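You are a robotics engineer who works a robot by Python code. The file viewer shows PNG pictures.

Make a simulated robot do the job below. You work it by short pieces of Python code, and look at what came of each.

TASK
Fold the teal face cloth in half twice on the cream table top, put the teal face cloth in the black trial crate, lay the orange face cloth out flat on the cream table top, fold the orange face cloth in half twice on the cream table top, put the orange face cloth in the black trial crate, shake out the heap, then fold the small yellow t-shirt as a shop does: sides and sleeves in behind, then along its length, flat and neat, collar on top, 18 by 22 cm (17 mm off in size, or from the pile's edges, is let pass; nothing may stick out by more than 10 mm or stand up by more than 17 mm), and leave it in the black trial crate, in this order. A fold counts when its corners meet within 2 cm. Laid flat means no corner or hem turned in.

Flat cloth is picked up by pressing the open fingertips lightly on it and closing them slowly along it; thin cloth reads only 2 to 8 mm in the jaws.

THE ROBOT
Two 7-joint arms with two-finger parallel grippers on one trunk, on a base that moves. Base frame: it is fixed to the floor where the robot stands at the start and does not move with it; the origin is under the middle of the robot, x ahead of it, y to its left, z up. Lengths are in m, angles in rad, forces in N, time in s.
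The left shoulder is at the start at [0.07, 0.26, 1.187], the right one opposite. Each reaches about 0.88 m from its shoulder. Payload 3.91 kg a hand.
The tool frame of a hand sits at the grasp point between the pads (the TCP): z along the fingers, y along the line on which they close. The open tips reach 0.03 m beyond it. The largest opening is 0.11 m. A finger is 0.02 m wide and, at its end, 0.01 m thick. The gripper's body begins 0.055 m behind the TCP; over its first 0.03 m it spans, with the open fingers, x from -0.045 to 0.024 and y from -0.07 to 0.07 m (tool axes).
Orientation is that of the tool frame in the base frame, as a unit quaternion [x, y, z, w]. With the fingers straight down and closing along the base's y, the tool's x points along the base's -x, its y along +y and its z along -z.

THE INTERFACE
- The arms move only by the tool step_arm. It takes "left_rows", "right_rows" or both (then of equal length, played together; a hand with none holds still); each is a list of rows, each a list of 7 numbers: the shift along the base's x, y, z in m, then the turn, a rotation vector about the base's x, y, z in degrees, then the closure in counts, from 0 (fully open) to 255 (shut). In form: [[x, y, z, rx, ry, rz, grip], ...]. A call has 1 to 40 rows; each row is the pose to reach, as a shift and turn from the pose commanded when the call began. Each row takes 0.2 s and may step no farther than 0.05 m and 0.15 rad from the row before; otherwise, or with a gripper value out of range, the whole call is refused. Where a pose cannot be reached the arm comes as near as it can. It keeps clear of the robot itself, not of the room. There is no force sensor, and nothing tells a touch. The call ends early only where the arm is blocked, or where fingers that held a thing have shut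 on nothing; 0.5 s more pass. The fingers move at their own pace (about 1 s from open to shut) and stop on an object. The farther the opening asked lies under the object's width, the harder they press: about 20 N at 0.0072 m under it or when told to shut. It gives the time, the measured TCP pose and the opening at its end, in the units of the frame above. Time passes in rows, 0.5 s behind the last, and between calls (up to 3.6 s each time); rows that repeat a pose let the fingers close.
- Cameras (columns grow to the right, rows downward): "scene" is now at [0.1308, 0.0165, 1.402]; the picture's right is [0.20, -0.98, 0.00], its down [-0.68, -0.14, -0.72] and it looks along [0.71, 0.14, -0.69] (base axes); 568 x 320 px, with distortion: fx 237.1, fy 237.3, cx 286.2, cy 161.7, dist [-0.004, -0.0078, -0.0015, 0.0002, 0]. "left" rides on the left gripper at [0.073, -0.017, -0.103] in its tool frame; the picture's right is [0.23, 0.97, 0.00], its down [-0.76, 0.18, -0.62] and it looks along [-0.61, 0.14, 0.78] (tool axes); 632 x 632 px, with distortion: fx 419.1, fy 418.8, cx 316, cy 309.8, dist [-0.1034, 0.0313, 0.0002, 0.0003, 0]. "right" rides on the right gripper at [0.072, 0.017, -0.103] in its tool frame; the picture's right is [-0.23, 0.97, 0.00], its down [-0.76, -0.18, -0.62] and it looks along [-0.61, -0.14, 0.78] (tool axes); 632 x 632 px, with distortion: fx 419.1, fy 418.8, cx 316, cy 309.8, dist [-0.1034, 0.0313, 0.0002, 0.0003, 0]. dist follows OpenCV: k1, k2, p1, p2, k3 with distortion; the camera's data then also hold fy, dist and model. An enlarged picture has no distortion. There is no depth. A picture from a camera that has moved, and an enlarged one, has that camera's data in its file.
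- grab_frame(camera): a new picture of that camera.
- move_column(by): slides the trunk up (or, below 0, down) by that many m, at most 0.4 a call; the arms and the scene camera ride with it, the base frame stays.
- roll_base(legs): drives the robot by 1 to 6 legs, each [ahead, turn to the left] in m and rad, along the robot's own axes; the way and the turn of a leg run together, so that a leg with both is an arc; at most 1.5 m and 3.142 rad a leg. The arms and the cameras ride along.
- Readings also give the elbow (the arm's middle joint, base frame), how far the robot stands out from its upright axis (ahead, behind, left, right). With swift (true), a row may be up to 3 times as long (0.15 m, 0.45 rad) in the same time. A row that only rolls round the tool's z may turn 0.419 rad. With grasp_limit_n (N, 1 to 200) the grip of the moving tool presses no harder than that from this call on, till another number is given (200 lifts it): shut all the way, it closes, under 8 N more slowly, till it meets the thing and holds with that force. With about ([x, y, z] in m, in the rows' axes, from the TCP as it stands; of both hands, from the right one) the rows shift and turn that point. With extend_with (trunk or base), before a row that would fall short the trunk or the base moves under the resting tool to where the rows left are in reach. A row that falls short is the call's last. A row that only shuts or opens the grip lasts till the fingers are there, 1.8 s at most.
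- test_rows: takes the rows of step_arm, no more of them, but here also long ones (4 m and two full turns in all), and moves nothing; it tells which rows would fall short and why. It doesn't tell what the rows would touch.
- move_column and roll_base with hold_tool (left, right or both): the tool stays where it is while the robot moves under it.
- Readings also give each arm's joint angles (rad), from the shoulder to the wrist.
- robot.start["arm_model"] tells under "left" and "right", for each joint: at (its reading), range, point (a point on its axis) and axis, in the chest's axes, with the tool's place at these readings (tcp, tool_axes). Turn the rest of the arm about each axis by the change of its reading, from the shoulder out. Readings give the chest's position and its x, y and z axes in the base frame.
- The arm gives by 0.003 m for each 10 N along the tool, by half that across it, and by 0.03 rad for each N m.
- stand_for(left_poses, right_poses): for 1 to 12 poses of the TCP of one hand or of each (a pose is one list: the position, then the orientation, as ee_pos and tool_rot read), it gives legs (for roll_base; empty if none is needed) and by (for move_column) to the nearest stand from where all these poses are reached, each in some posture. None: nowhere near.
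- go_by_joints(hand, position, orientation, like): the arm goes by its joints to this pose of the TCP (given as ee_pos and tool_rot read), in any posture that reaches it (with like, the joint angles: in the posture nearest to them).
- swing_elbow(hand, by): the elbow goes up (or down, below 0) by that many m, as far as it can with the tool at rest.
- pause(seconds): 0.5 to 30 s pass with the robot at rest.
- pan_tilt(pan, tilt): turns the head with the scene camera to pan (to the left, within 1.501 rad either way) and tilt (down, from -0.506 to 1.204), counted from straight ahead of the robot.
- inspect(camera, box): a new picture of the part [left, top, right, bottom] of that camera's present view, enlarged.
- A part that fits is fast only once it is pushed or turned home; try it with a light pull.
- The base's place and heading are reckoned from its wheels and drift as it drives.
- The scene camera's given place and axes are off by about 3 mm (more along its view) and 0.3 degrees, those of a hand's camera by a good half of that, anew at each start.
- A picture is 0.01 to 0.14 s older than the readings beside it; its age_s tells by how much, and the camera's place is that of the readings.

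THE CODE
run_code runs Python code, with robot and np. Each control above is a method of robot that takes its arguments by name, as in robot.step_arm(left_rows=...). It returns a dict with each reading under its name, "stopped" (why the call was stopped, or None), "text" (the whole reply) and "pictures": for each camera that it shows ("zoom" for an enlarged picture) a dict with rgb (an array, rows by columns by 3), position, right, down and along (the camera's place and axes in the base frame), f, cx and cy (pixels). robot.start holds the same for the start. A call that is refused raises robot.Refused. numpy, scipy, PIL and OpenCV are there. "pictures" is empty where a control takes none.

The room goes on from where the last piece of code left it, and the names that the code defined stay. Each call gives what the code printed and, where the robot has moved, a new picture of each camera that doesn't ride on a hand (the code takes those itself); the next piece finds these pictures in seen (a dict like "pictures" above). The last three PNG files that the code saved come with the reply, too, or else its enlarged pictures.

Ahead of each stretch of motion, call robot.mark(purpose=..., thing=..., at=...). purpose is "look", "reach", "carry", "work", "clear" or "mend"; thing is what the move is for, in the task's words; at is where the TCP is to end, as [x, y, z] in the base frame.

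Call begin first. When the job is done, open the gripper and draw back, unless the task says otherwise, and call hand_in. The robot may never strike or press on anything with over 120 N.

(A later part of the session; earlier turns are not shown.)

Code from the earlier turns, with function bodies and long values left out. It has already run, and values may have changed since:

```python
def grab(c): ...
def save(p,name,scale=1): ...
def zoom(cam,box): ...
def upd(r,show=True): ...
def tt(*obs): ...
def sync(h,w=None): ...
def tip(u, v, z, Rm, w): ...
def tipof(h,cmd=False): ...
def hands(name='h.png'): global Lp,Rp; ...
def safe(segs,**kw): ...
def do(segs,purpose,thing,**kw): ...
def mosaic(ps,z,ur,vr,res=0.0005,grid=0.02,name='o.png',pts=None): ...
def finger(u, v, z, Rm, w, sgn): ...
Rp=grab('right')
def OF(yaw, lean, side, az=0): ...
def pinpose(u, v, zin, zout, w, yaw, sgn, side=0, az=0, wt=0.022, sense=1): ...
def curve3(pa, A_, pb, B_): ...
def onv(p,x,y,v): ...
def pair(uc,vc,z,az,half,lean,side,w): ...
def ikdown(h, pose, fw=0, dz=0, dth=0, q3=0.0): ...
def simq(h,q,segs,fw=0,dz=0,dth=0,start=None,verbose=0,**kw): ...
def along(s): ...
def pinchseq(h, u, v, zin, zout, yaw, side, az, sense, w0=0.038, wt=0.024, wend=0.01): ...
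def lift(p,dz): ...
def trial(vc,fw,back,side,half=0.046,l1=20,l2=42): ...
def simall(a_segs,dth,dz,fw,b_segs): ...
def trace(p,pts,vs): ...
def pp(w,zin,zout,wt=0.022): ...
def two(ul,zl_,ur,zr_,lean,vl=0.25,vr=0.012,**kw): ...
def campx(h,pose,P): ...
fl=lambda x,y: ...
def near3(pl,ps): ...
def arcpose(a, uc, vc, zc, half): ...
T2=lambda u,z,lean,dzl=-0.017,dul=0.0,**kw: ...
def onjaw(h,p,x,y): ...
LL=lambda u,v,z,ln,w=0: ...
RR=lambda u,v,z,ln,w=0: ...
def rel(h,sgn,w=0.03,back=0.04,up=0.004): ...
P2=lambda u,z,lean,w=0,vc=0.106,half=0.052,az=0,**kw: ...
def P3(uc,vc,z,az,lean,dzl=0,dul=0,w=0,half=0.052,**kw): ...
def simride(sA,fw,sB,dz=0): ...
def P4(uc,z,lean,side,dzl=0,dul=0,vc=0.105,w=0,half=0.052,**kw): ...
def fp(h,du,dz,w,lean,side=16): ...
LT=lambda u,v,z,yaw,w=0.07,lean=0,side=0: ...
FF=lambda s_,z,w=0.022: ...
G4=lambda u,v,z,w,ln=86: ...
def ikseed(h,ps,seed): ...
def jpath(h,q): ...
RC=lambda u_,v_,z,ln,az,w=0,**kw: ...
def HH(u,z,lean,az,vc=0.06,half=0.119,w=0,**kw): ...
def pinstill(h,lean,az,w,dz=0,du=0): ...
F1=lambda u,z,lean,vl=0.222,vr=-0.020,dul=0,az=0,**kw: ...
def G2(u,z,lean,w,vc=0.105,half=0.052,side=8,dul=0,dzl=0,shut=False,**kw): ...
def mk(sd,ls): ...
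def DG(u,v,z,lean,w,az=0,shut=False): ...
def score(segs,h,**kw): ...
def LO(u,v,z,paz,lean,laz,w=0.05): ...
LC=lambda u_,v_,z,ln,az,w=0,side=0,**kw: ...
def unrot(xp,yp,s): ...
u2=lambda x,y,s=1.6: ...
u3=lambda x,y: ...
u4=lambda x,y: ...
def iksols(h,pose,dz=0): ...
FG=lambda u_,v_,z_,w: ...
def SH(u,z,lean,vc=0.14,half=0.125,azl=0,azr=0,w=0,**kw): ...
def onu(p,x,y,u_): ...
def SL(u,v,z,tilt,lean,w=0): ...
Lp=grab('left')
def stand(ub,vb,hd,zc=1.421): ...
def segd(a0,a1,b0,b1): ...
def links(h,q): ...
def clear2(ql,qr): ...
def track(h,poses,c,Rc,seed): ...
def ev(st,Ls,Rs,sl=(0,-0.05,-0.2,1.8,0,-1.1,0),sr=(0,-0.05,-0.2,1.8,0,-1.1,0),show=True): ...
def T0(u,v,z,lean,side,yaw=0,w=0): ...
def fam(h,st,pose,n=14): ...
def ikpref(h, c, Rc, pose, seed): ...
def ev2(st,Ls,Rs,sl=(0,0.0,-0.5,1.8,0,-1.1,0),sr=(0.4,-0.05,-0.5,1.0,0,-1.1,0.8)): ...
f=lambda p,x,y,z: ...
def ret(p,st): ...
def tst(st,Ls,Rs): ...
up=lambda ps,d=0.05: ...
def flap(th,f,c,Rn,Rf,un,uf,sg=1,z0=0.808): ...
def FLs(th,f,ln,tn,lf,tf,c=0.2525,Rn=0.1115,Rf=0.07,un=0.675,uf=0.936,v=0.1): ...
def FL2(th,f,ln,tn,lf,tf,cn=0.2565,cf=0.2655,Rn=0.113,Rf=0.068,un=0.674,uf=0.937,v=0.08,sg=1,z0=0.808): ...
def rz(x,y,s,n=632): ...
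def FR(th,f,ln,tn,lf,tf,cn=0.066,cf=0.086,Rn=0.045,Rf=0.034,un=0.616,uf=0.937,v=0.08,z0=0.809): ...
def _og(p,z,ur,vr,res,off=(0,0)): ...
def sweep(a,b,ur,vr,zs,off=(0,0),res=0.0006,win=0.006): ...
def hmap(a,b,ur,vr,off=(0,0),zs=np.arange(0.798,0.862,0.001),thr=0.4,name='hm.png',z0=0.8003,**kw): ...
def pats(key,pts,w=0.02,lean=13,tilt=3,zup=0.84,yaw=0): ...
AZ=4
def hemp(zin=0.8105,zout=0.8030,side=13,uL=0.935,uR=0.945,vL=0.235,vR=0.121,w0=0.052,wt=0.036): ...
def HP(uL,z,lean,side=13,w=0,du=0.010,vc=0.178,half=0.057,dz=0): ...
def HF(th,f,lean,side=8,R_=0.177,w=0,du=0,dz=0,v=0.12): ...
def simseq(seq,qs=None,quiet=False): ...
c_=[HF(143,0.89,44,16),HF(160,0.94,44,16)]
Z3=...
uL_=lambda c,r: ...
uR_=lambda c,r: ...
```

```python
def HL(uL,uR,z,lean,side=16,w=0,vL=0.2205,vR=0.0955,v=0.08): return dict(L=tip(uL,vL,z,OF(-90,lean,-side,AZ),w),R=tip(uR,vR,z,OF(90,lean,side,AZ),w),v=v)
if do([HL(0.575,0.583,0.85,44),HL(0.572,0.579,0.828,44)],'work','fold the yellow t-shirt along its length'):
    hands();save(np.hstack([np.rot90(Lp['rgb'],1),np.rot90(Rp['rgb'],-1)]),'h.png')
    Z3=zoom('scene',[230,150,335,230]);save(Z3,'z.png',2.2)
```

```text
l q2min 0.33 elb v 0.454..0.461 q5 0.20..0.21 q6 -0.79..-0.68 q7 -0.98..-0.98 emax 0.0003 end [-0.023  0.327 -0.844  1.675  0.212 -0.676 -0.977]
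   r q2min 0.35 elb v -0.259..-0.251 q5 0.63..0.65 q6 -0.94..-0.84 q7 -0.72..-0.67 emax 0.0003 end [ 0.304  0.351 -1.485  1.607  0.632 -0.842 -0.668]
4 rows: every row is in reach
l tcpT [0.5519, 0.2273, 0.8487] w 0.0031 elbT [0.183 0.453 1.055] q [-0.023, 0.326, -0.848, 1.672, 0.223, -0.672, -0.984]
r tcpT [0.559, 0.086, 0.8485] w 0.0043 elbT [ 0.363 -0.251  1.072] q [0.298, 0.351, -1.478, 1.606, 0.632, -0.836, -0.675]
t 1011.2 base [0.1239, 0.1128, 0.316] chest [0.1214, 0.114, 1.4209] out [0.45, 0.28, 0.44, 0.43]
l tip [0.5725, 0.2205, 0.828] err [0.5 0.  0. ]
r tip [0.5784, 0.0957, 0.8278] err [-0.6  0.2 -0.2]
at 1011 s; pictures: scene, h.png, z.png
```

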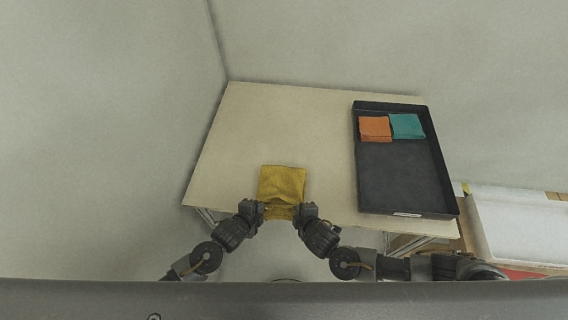

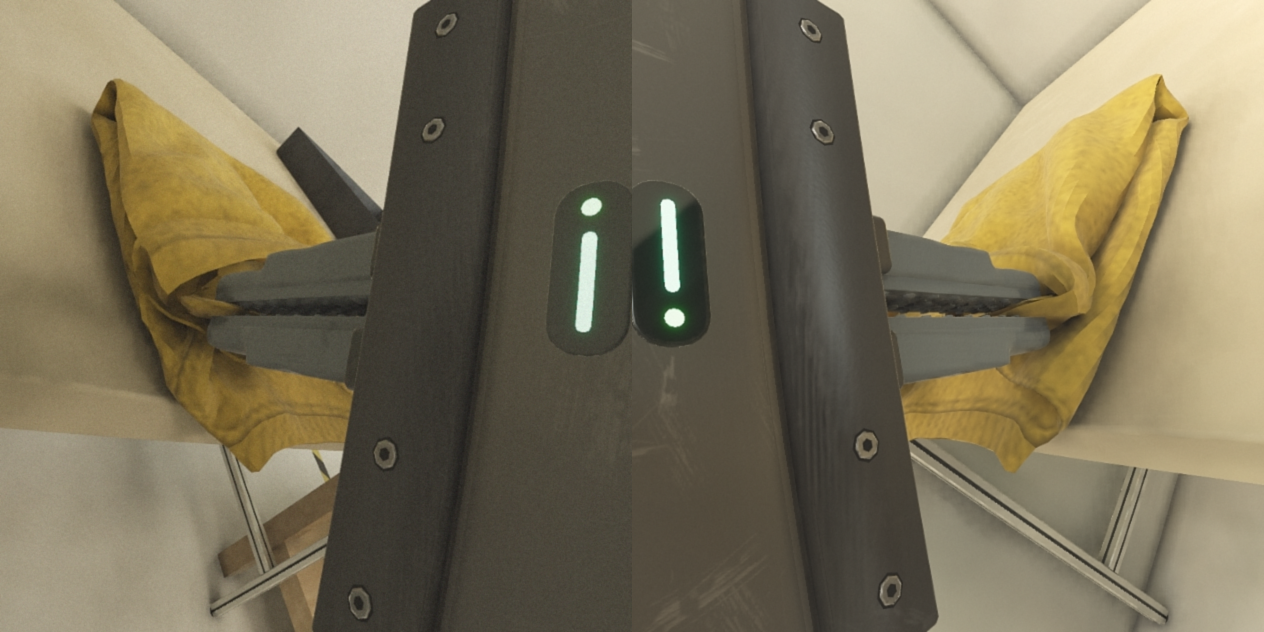

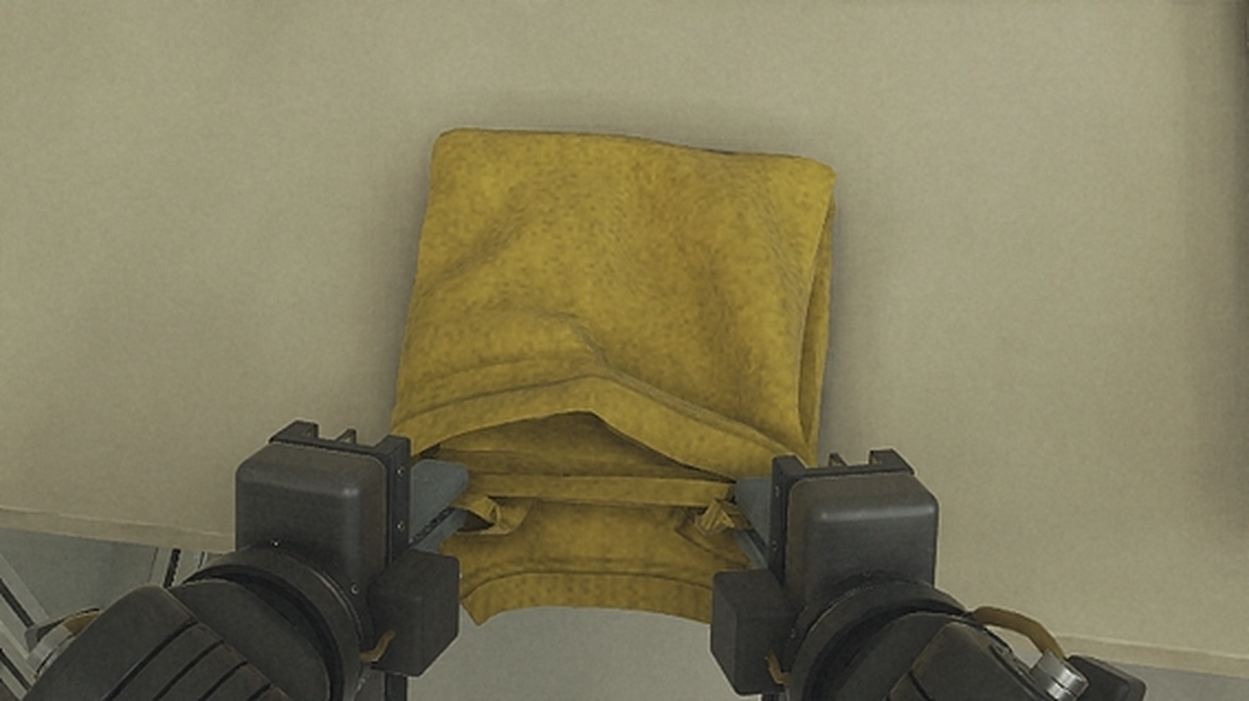

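```python
a=rel('left',-1,0.022);b=rel('right',1,0.022)
segs=[dict(L=lift(a[0],-0.005),R=lift(b[0],-0.005),n=2)]
if do(segs,'clear','hem of the yellow t-shirt'):
    upd(robot.roll_base(legs=[[-0.07,0]]));sync('left');sync('right');print(tipof('left'),tipof('right'))
    hands();save(np.hstack([np.rot90(Lp['rgb'],1),np.rot90(Rp['rgb'],-1)]),'h.png')
    Z3=zoom('scene',[232,140,332,215]);save(Z3,'z.png',2.2);mosaic([Z3],0.815,(0.48,0.80),(0.02,0.30),res=0.0004)
```

```text
l q2min 0.32 elb v 0.453..0.454 q5 0.20..0.21 q6 -0.68..-0.68 q7 -0.97..-0.97 emax 0.0000 end [-0.008  0.324 -0.839  1.667  0.197 -0.681 -0.966]
   r q2min 0.35 elb v -0.251..-0.251 q5 0.60..0.62 q6 -0.84..-0.84 q7 -0.67..-0.66 emax 0.0001 end [ 0.308  0.35  -1.464  1.602  0.605 -0.842 -0.66 ]
2 rows: every row is in reach
l tcpT [0.5584, 0.2283, 0.8507] w 0.022 elbT [0.188 0.453 1.055] q [-0.009, 0.323, -0.841, 1.669, 0.208, -0.681, -0.974]
r tcpT [0.566, 0.0868, 0.8505] w 0.0223 elbT [ 0.366 -0.251  1.073] q [0.309, 0.351, -1.464, 1.602, 0.606, -0.84, -0.661]
t 1012.2 base [0.1239, 0.1128, 0.316] chest [0.1213, 0.1139, 1.4208] out [0.47, 0.28, 0.44, 0.43]
l tip [0.5791, 0.2215, 0.83] err [0.2 0.6 0.4]
r tip [0.5854, 0.0965, 0.8298] err [-0.4  0.5  0.2]
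l tcpT [0.4918, 0.2204, 0.8499] w 0.022 elbT [0.119 0.445 1.055] q [-0.009, 0.323, -0.841, 1.669, 0.208, -0.681, -0.976]
r tcpT [0.4999, 0.0789, 0.8499] w 0.0223 elbT [ 0.298 -0.258  1.073] q [0.309, 0.351, -1.464, 1.604, 0.604, -0.841, -0.661]
t 1014.0 base [0.0564, 0.0913, 0.316] chest [0.0589, 0.0931, 1.4208] out [0.47, 0.28, 0.44, 0.43]
[0.512 0.214 0.829] [0.519 0.089 0.829]
at 1014 s; pictures: scene, h.png, z.png, o.png
```

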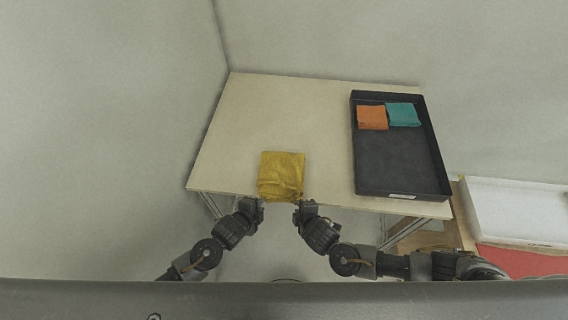

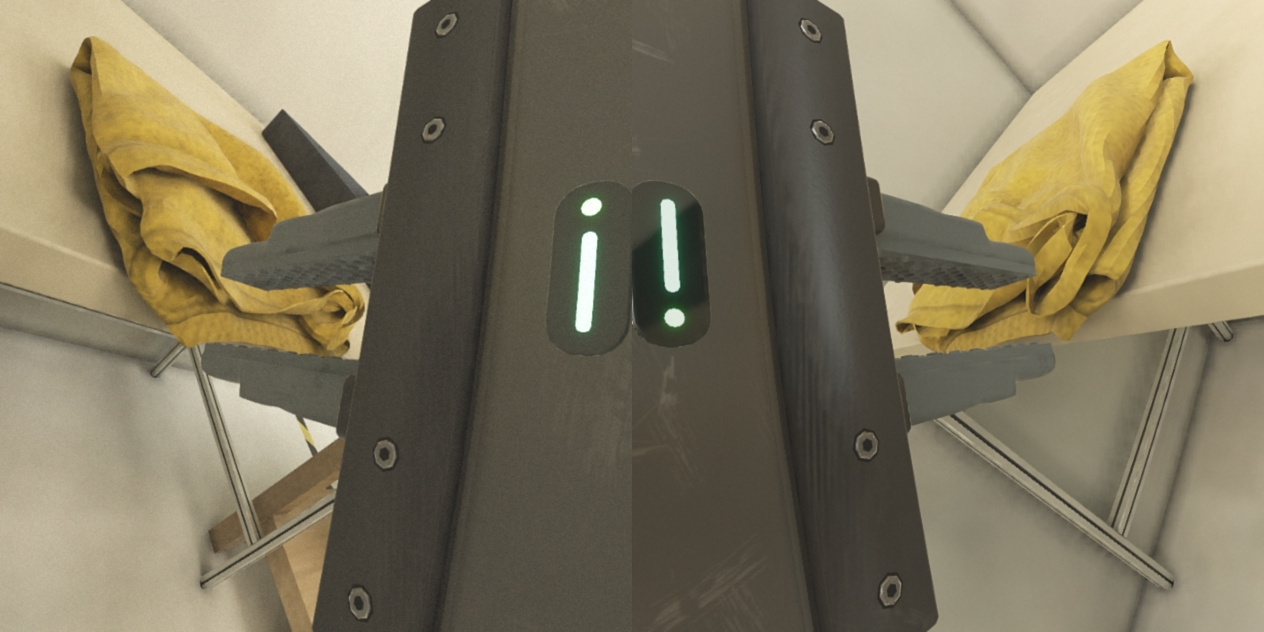

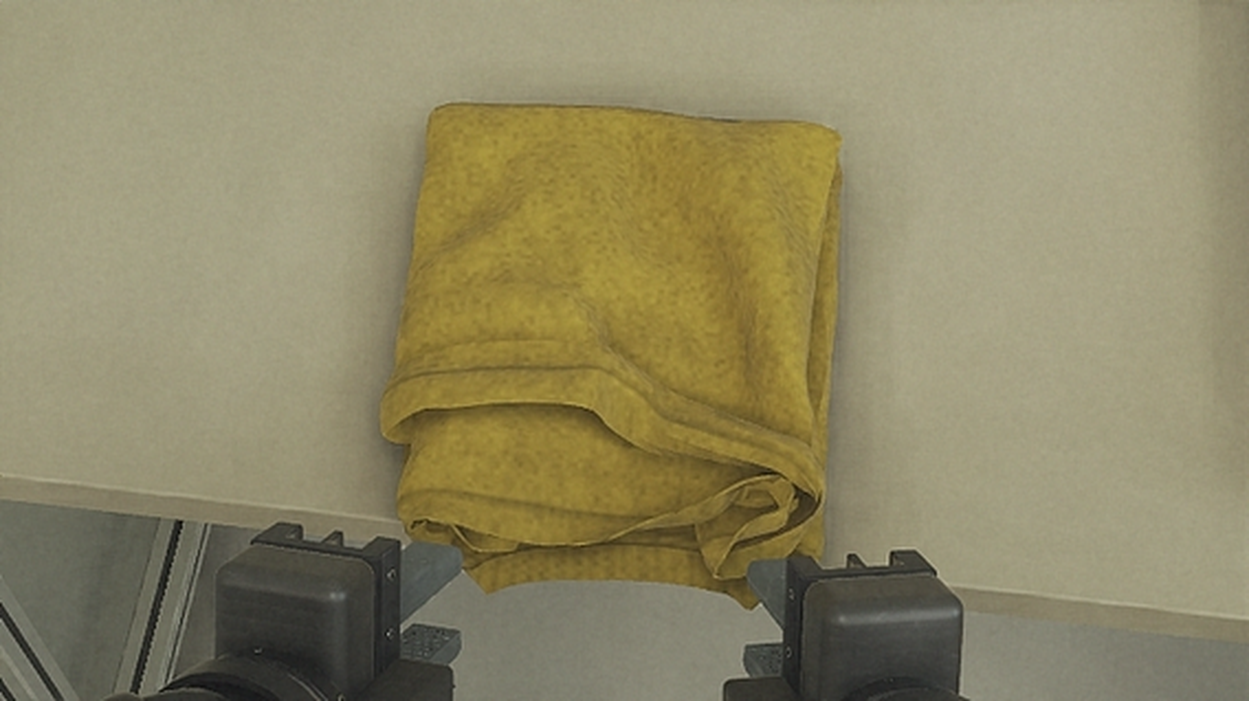

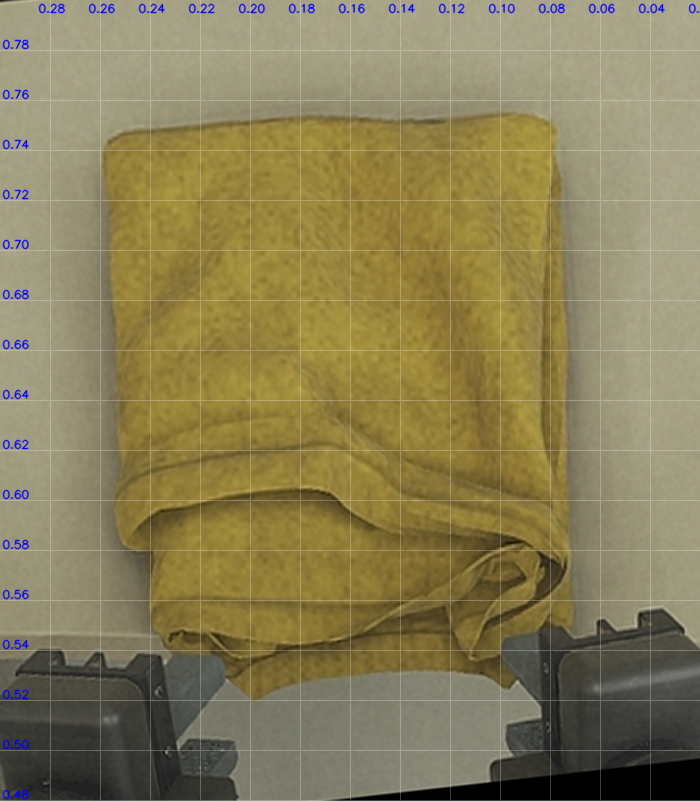

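```python
Zl=zoom('left',[250,40,632,400]);Zr=zoom('right',[0,40,400,400])
save(np.rot90(Zl['rgb'],1).copy(),'z.png',1.7);save(np.rot90(Zr['rgb'],-1).copy(),'z2.png',1.7)
Za=zoom('scene',[252,170,312,208]);save(Za,'z3.png',2.2)
```

```text
at 1014 s; pictures: z.png, z2.png, z3.png
```

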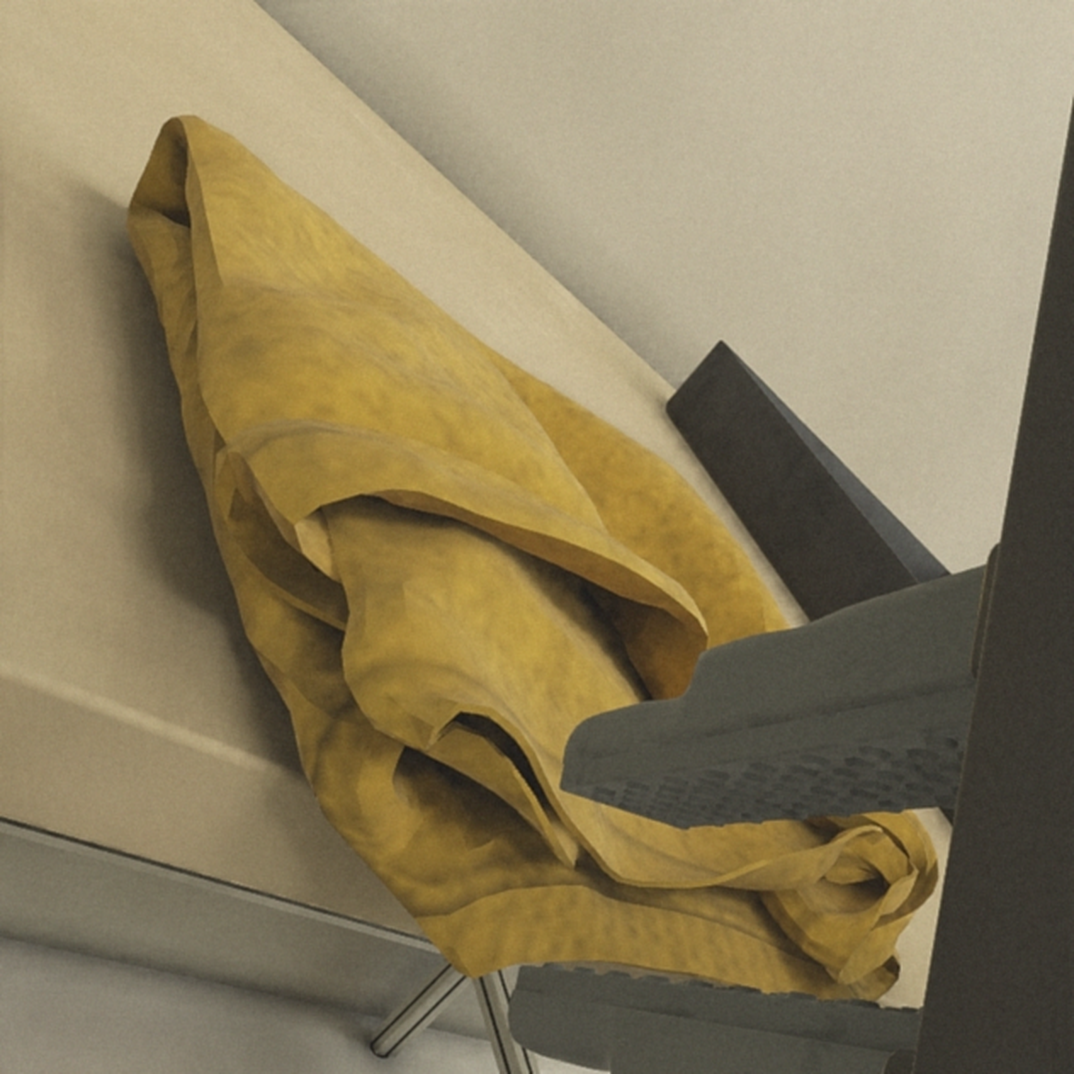

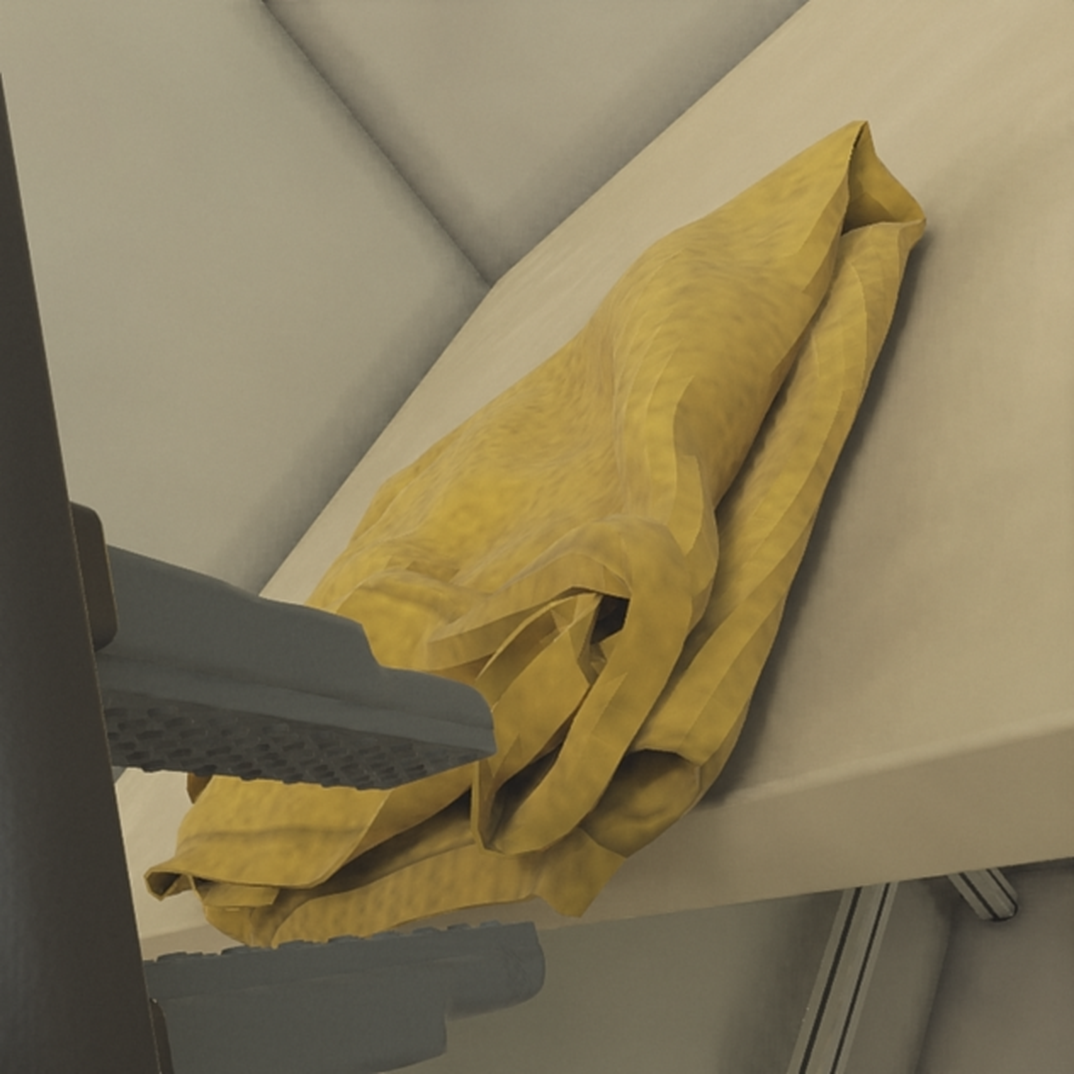

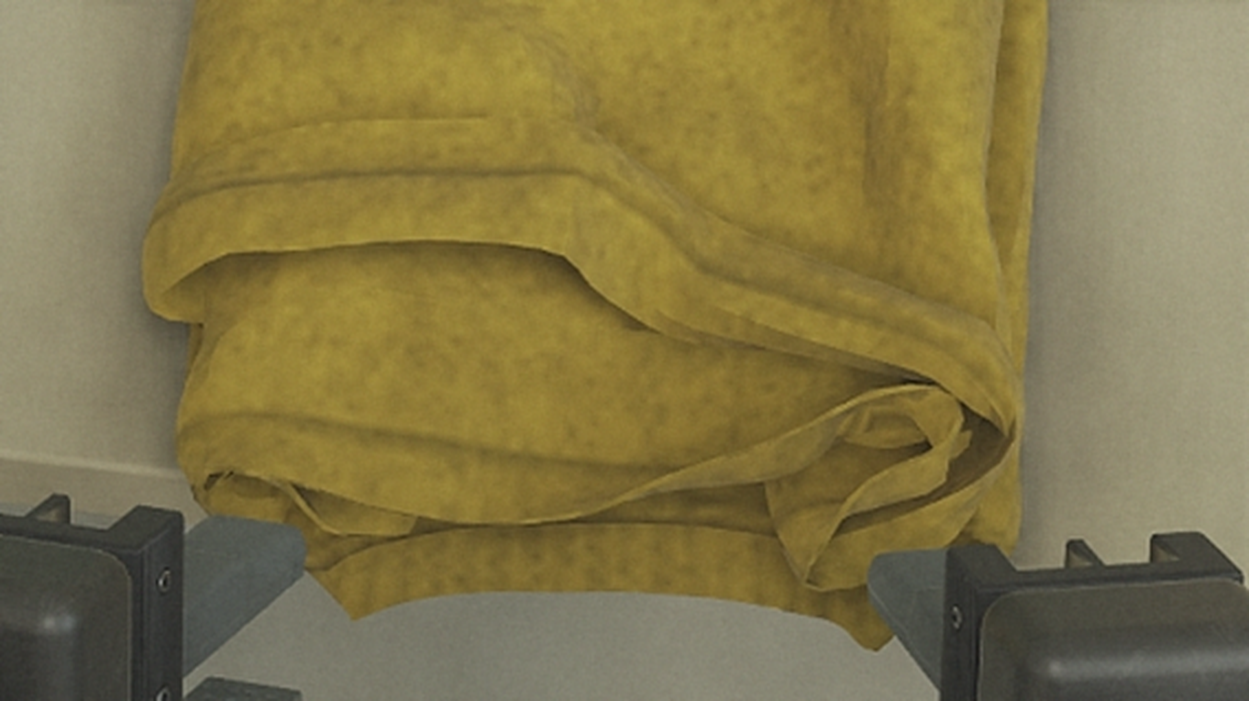

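```python
zl=lambda c,r:(Zl,631-r/1.7,c/1.7)
zr=lambda c,r:(Zr,r/1.7,631-c/1.7)
za=lambda c,r:(Za,c/2.2,r/2.2)
print('tube top',tt(zr(590,597),za(925,388)),tt(zl(880,828),za(925,388)))
print('flap corner',tt(zr(487,848),za(807,587)),tt(zl(843,985),za(807,587)))
print('left flap corner',tt(zl(575,866),za(410,530)))
print('left hem corner',tt(zl(455,718),za(230,475)))
print('front hem kink',tt(zl(706,640),za(570,258)))
print('collar',tt(zl(472,978),za(355,619)),tt(zr(580,917),za(878,650)))
print('fold corners',tt(zl(182,116),(Z3,437/2.2,105/2.2)),tt(zr(863,122),(Z3,836/2.2,128/2.2)))
Zs=zoom('scene',[240,146,325,208])
best_=[]
for dv in np.arange(-0.004,0.0061,0.001):
    Zm,C=sweep(Zr,Zs,(0.60,0.72),(0.07,0.2),np.arange(0.81,0.865,0.0015),(0,dv));best_.append((float(C.mean()),round(dv,4)))
print(sorted(best_)[::-1][:3]);dv=max(best_)[1]
_=hmap(Zr,Zs,(0.52,0.76),(0.05,0.28),(0,dv),zs=np.arange(0.805,0.87,0.001),win=0.006,thr=0.35)
```

```text
tube top (array([0.576, 0.091, 0.829]), array([0.002, 0.002])) (array([0.577, 0.093, 0.83 ]), array([0.002, 0.002]))
flap corner (array([0.539, 0.11 , 0.812]), array([0.001, 0.001])) (array([0.539, 0.111, 0.808]), array([0., 0.]))
left flap corner (array([0.544, 0.192, 0.808]), array([0.001, 0.001]))
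left hem corner (array([0.545, 0.228, 0.824]), array([0.002, 0.002]))
front hem kink (array([0.591, 0.165, 0.841]), array([0.002, 0.002]))
collar (array([0.532, 0.202, 0.788]), array([0.001, 0.001])) (array([0.532, 0.096, 0.8  ]), array([0.001, 0.001]))
fold corners (array([0.736, 0.255, 0.83 ]), array([0.001, 0.001])) (array([0.742, 0.08 , 0.83 ]), array([0., 0.]))
[(0.335262268781662, np.float64(0.002)), (0.33185136318206787, np.float64(0.001)), (0.3139694035053253, np.float64(0.0))]
at 1014 s; pictures: hm.png
```

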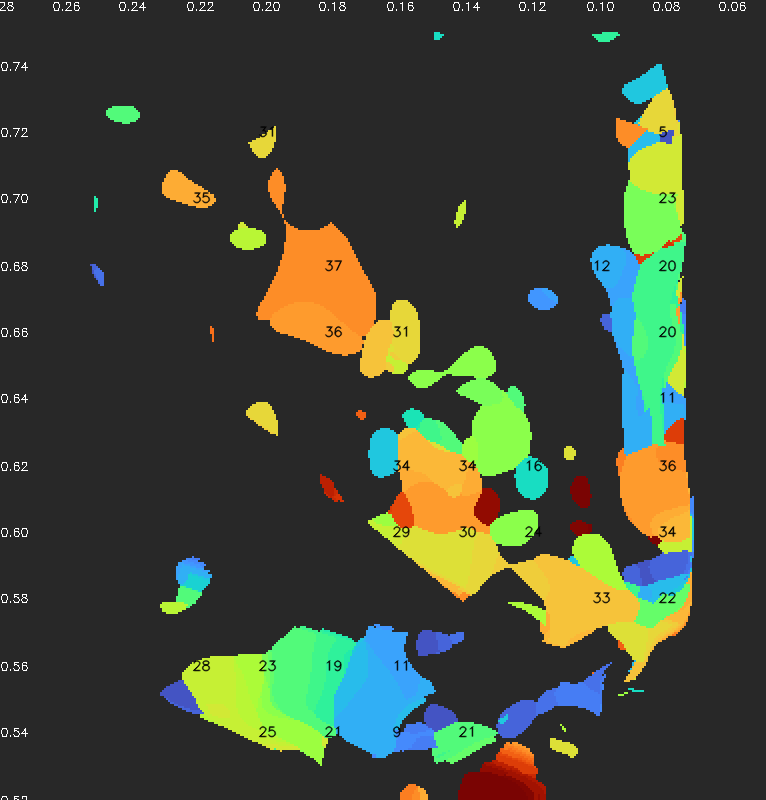

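```python
Rm=OF(90,62,14,AZ)
segs=[dict(R=finger(0.552,0.096,0.833,Rm,0.028,1),v=0.12)]
if do(segs,'mend','hem corner of the yellow t-shirt'):
    hands();Zr=zoom('right',[150,0,632,420]);save(np.rot90(Zr['rgb'],-1).copy(),'z2.png',1.7)
    Za=zoom('scene',[262,170,322,208]);save(Za,'z3.png',2.2)
```

```text
r q2min 0.24 elb v -0.247..-0.218 q5 0.75..0.96 q6 -0.76..-0.58 q7 -0.84..-0.74 emax 0.0000 end [ 0.317  0.241 -1.575  1.375  0.96  -0.583 -0.836]
3 rows: every row is in reach
l tcpT [0.4904, 0.22, 0.8506] w 0.022 elbT [0.119 0.445 1.055] q [-0.009, 0.323, -0.841, 1.669, 0.208, -0.681, -0.976]
r tcpT [0.532, 0.0877, 0.8603] w 0.0285 elbT [ 0.293 -0.217  1.064] q [0.309, 0.237, -1.562, 1.377, 0.96, -0.579, -0.848]
t 1015.3 base [0.0565, 0.0913, 0.316] chest [0.0566, 0.0922, 1.4208] out [0.5, 0.28, 0.44, 0.39]
r tip [0.5572, 0.0967, 0.8467] err [-1.3  0.2  1.3]
at 1015 s; pictures: scene, h.png, z2.png, z3.png
```

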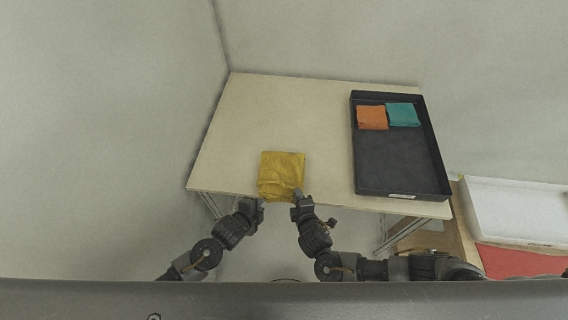

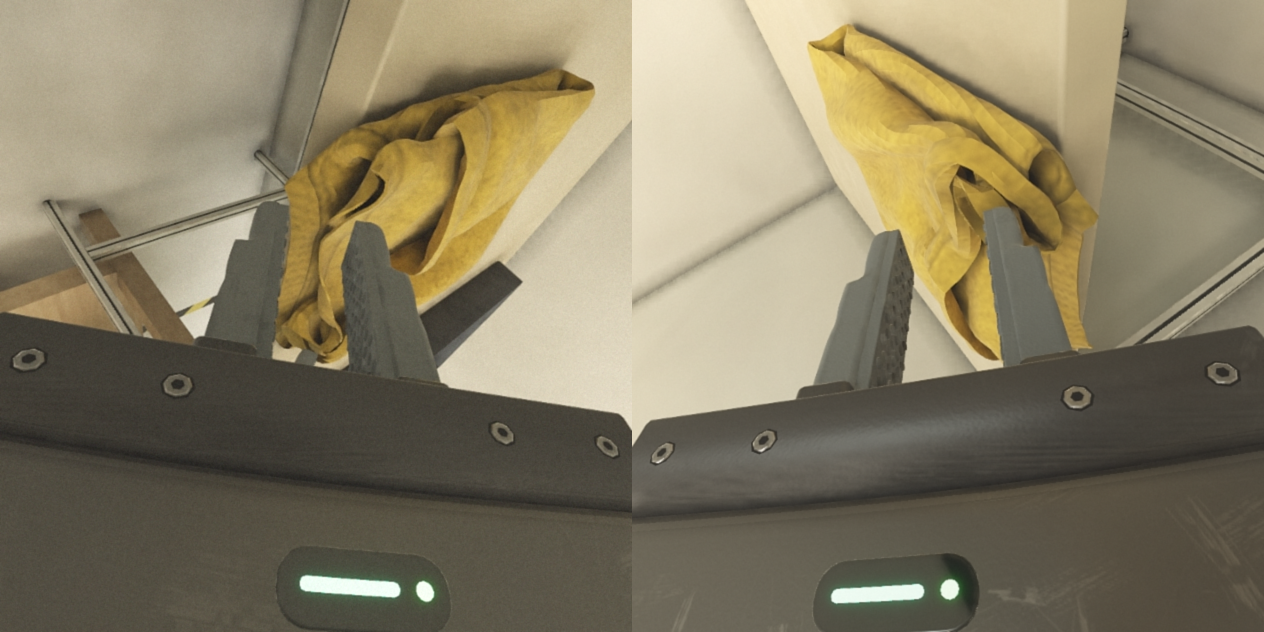

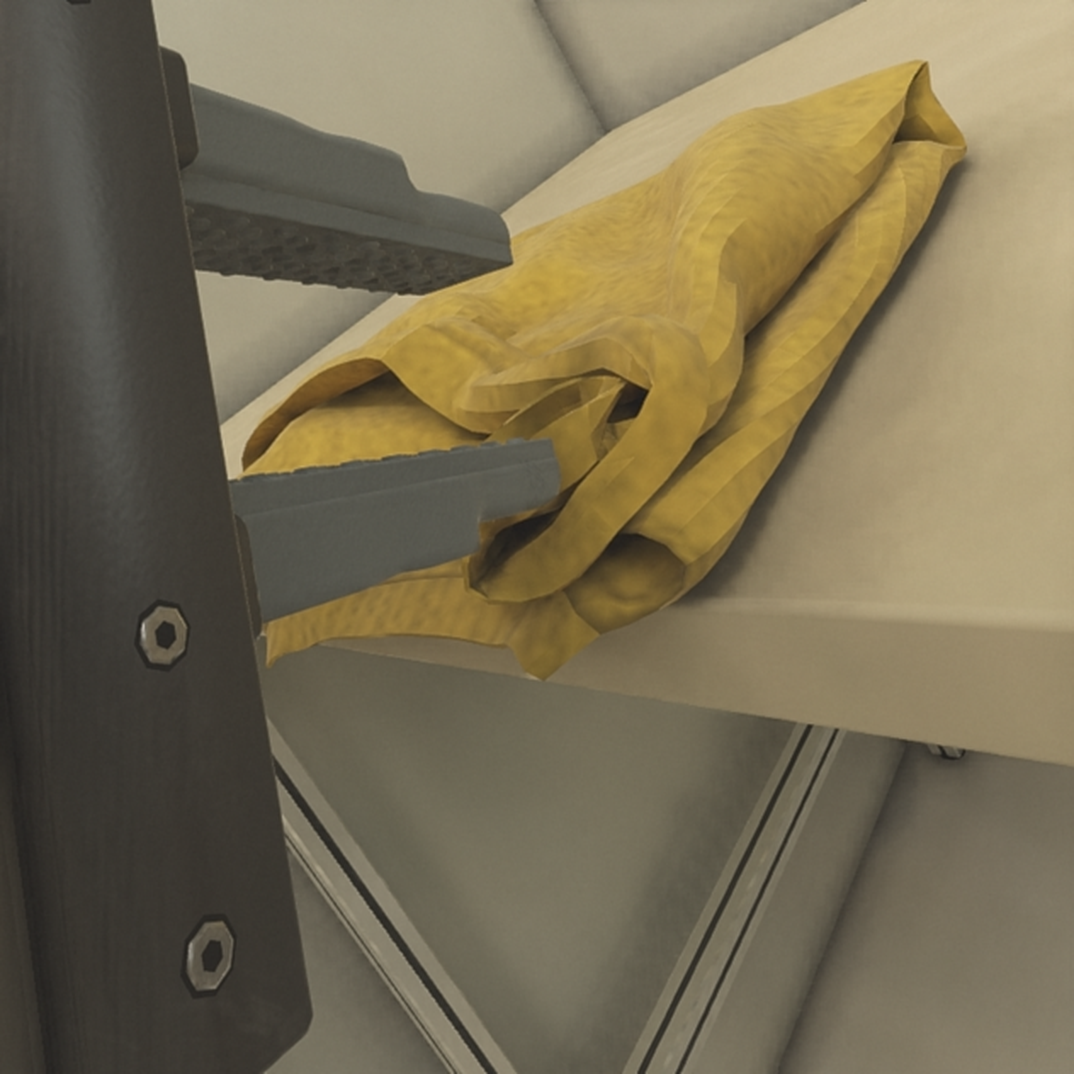

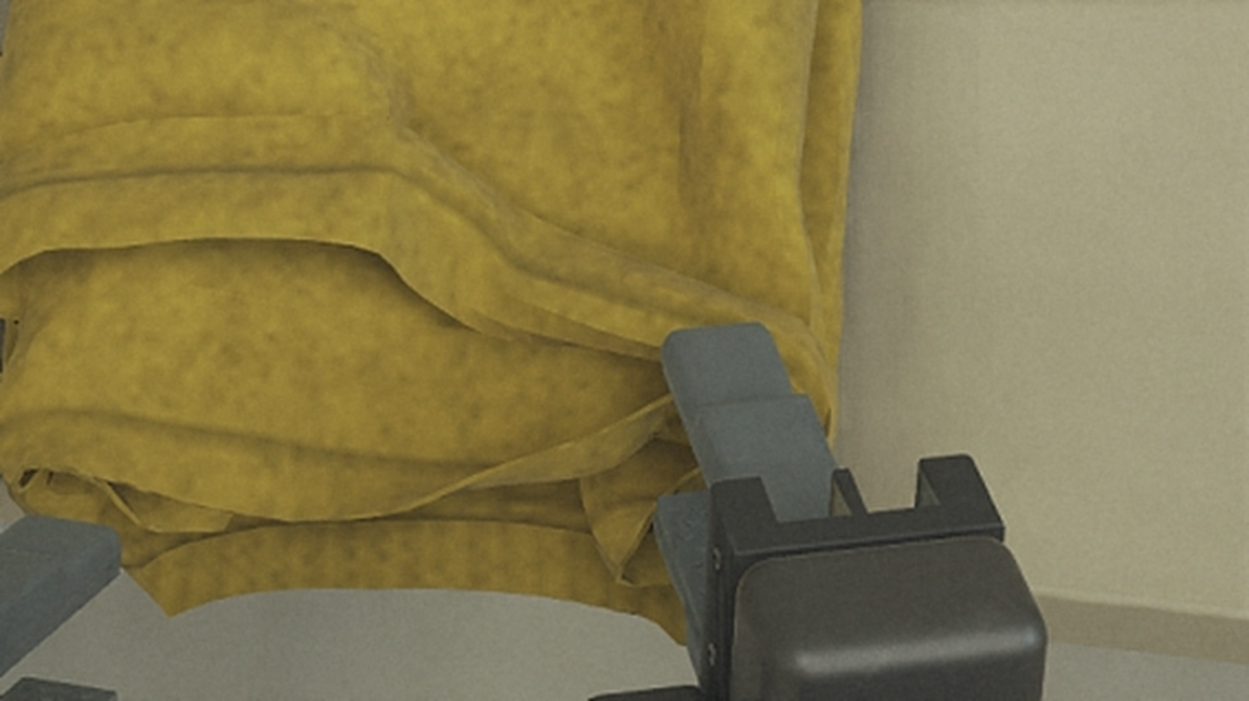

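```python
Rm=OF(90,64,12,AZ)
segs=[dict(R=finger(0.563,0.099,0.8225,Rm,0.028,1),v=0.06),dict(R=finger(0.590,0.100,0.819,Rm,0.028,1),v=0.05)]
if do(segs,'mend','hem corner of the yellow t-shirt'):
    Zr=zoom('right',[150,0,632,420]);save(np.rot90(Zr['rgb'],-1).copy(),'z2.png',1.5)
    segs=[dict(R=finger(0.590,0.100,0.821,Rm,0.0,1),n=3),dict(R=finger(0.590,0.100,0.821,Rm,0.0,1),n=1),dict(R=finger(0.560,0.093,0.822,Rm,0.0,1),v=0.04)]
    do(segs,'mend','hem corner of the yellow t-shirt')
    Zr=zoom('right',[150,0,632,420]);save(np.rot90(Zr['rgb'],-1).copy(),'z.png',1.5)
    Z3=zoom('scene',[232,140,332,215]);mosaic([Z3],0.815,(0.48,0.80),(0.02,0.30),res=0.0004)
```

```text
r q2min 0.17 elb v -0.208..-0.191 q5 0.89..0.97 q6 -0.56..-0.52 q7 -0.83..-0.75 emax 0.0002 end [ 0.345  0.172 -1.524  1.186  0.893 -0.52  -0.755]
5 rows: every row is in reach
l tcpT [0.4902, 0.2201, 0.8508] w 0.022 elbT [0.119 0.445 1.055] q [-0.009, 0.323, -0.841, 1.669, 0.208, -0.681, -0.976]
r tcpT [0.5688, 0.0916, 0.8454] w 0.0282 elbT [ 0.303 -0.192  1.065] q [0.34, 0.176, -1.515, 1.197, 0.888, -0.517, -0.763]
t 1016.8 base [0.0565, 0.0913, 0.316] chest [0.0562, 0.0921, 1.4208] out [0.53, 0.28, 0.44, 0.37]
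r tip [0.5947, 0.0998, 0.8325] err [-1.4 -0.7  0.9]
   r q2min 0.16 elb v -0.197..-0.186 q5 0.89..0.97 q6 -0.51..-0.49 q7 -0.80..-0.74 emax 0.0001 end [ 0.283  0.182 -1.549  1.213  0.969 -0.494 -0.798]
8 rows: every row is in reach
l tcpT [0.4902, 0.2201, 0.8508] w 0.022 elbT [0.119 0.445 1.055] q [-0.009, 0.323, -0.841, 1.669, 0.208, -0.681, -0.976]
r tcpT [0.5326, 0.0846, 0.8356] w 0.0019 elbT [ 0.285 -0.199  1.059] q [0.29, 0.187, -1.569, 1.222, 0.979, -0.506, -0.789]
t 1018.9 base [0.0565, 0.0913, 0.316] chest [0.0563, 0.0922, 1.4209] out [0.49, 0.28, 0.44, 0.37]
r tip [0.5584, 0.0927, 0.8227] err [-1.6 -0.3  0.7]
at 1019 s; pictures: scene, z2.png, z.png, o.png
```

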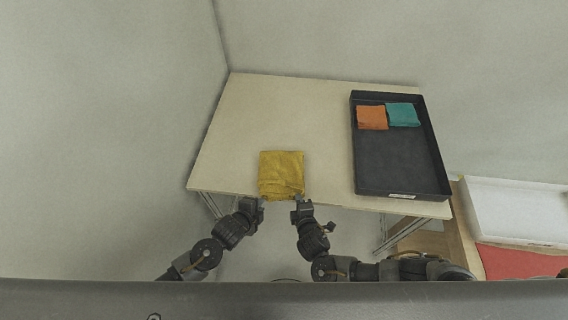

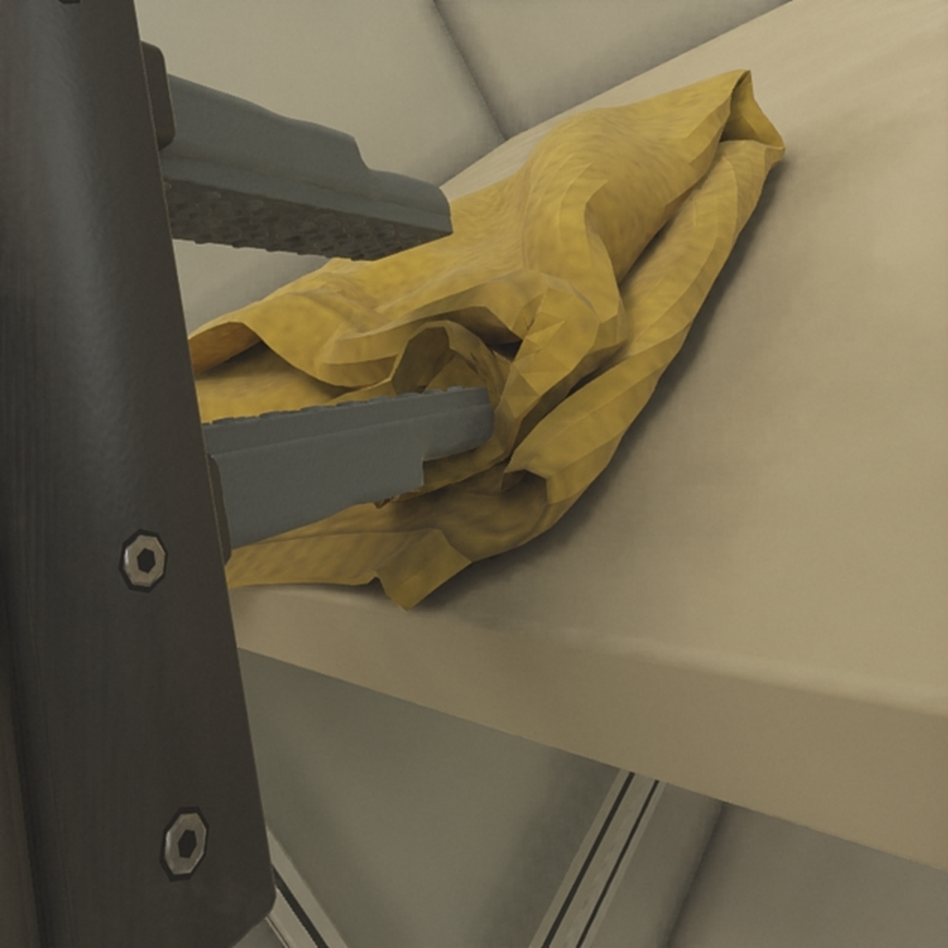

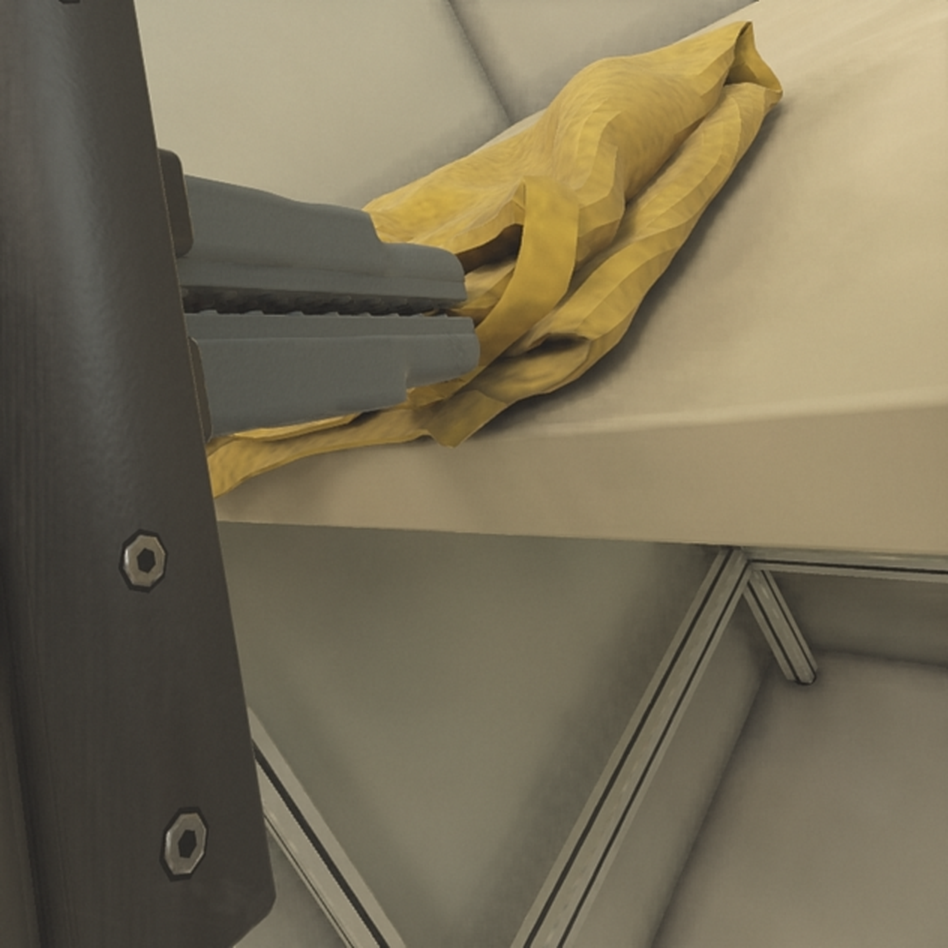

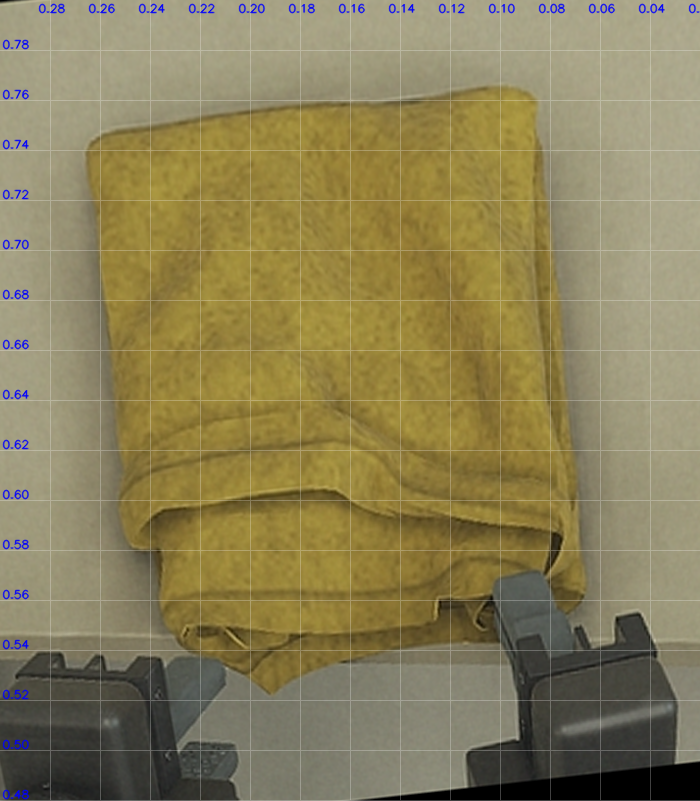

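```python
import inspect as _ins
S=grab('scene');save(S,'s.png',2)
Z3=zoom('scene',[232,140,332,215]); mosaic([Z3],0.815,(0.48,0.80),(0.02,0.30),res=0.0004,name='o.png')
hands('_h.png');import os;os.remove('_h.png')
save(np.hstack([np.rot90(Lp['rgb'],1),np.rot90(Rp['rgb'],-1)]),'h.png')
print(tipof('left'),tipof('right'),AZ)
```

```text
[0.511 0.213 0.83 ] [0.558 0.093 0.823] 4
at 1019 s; pictures: s.png, o.png, h.png
```

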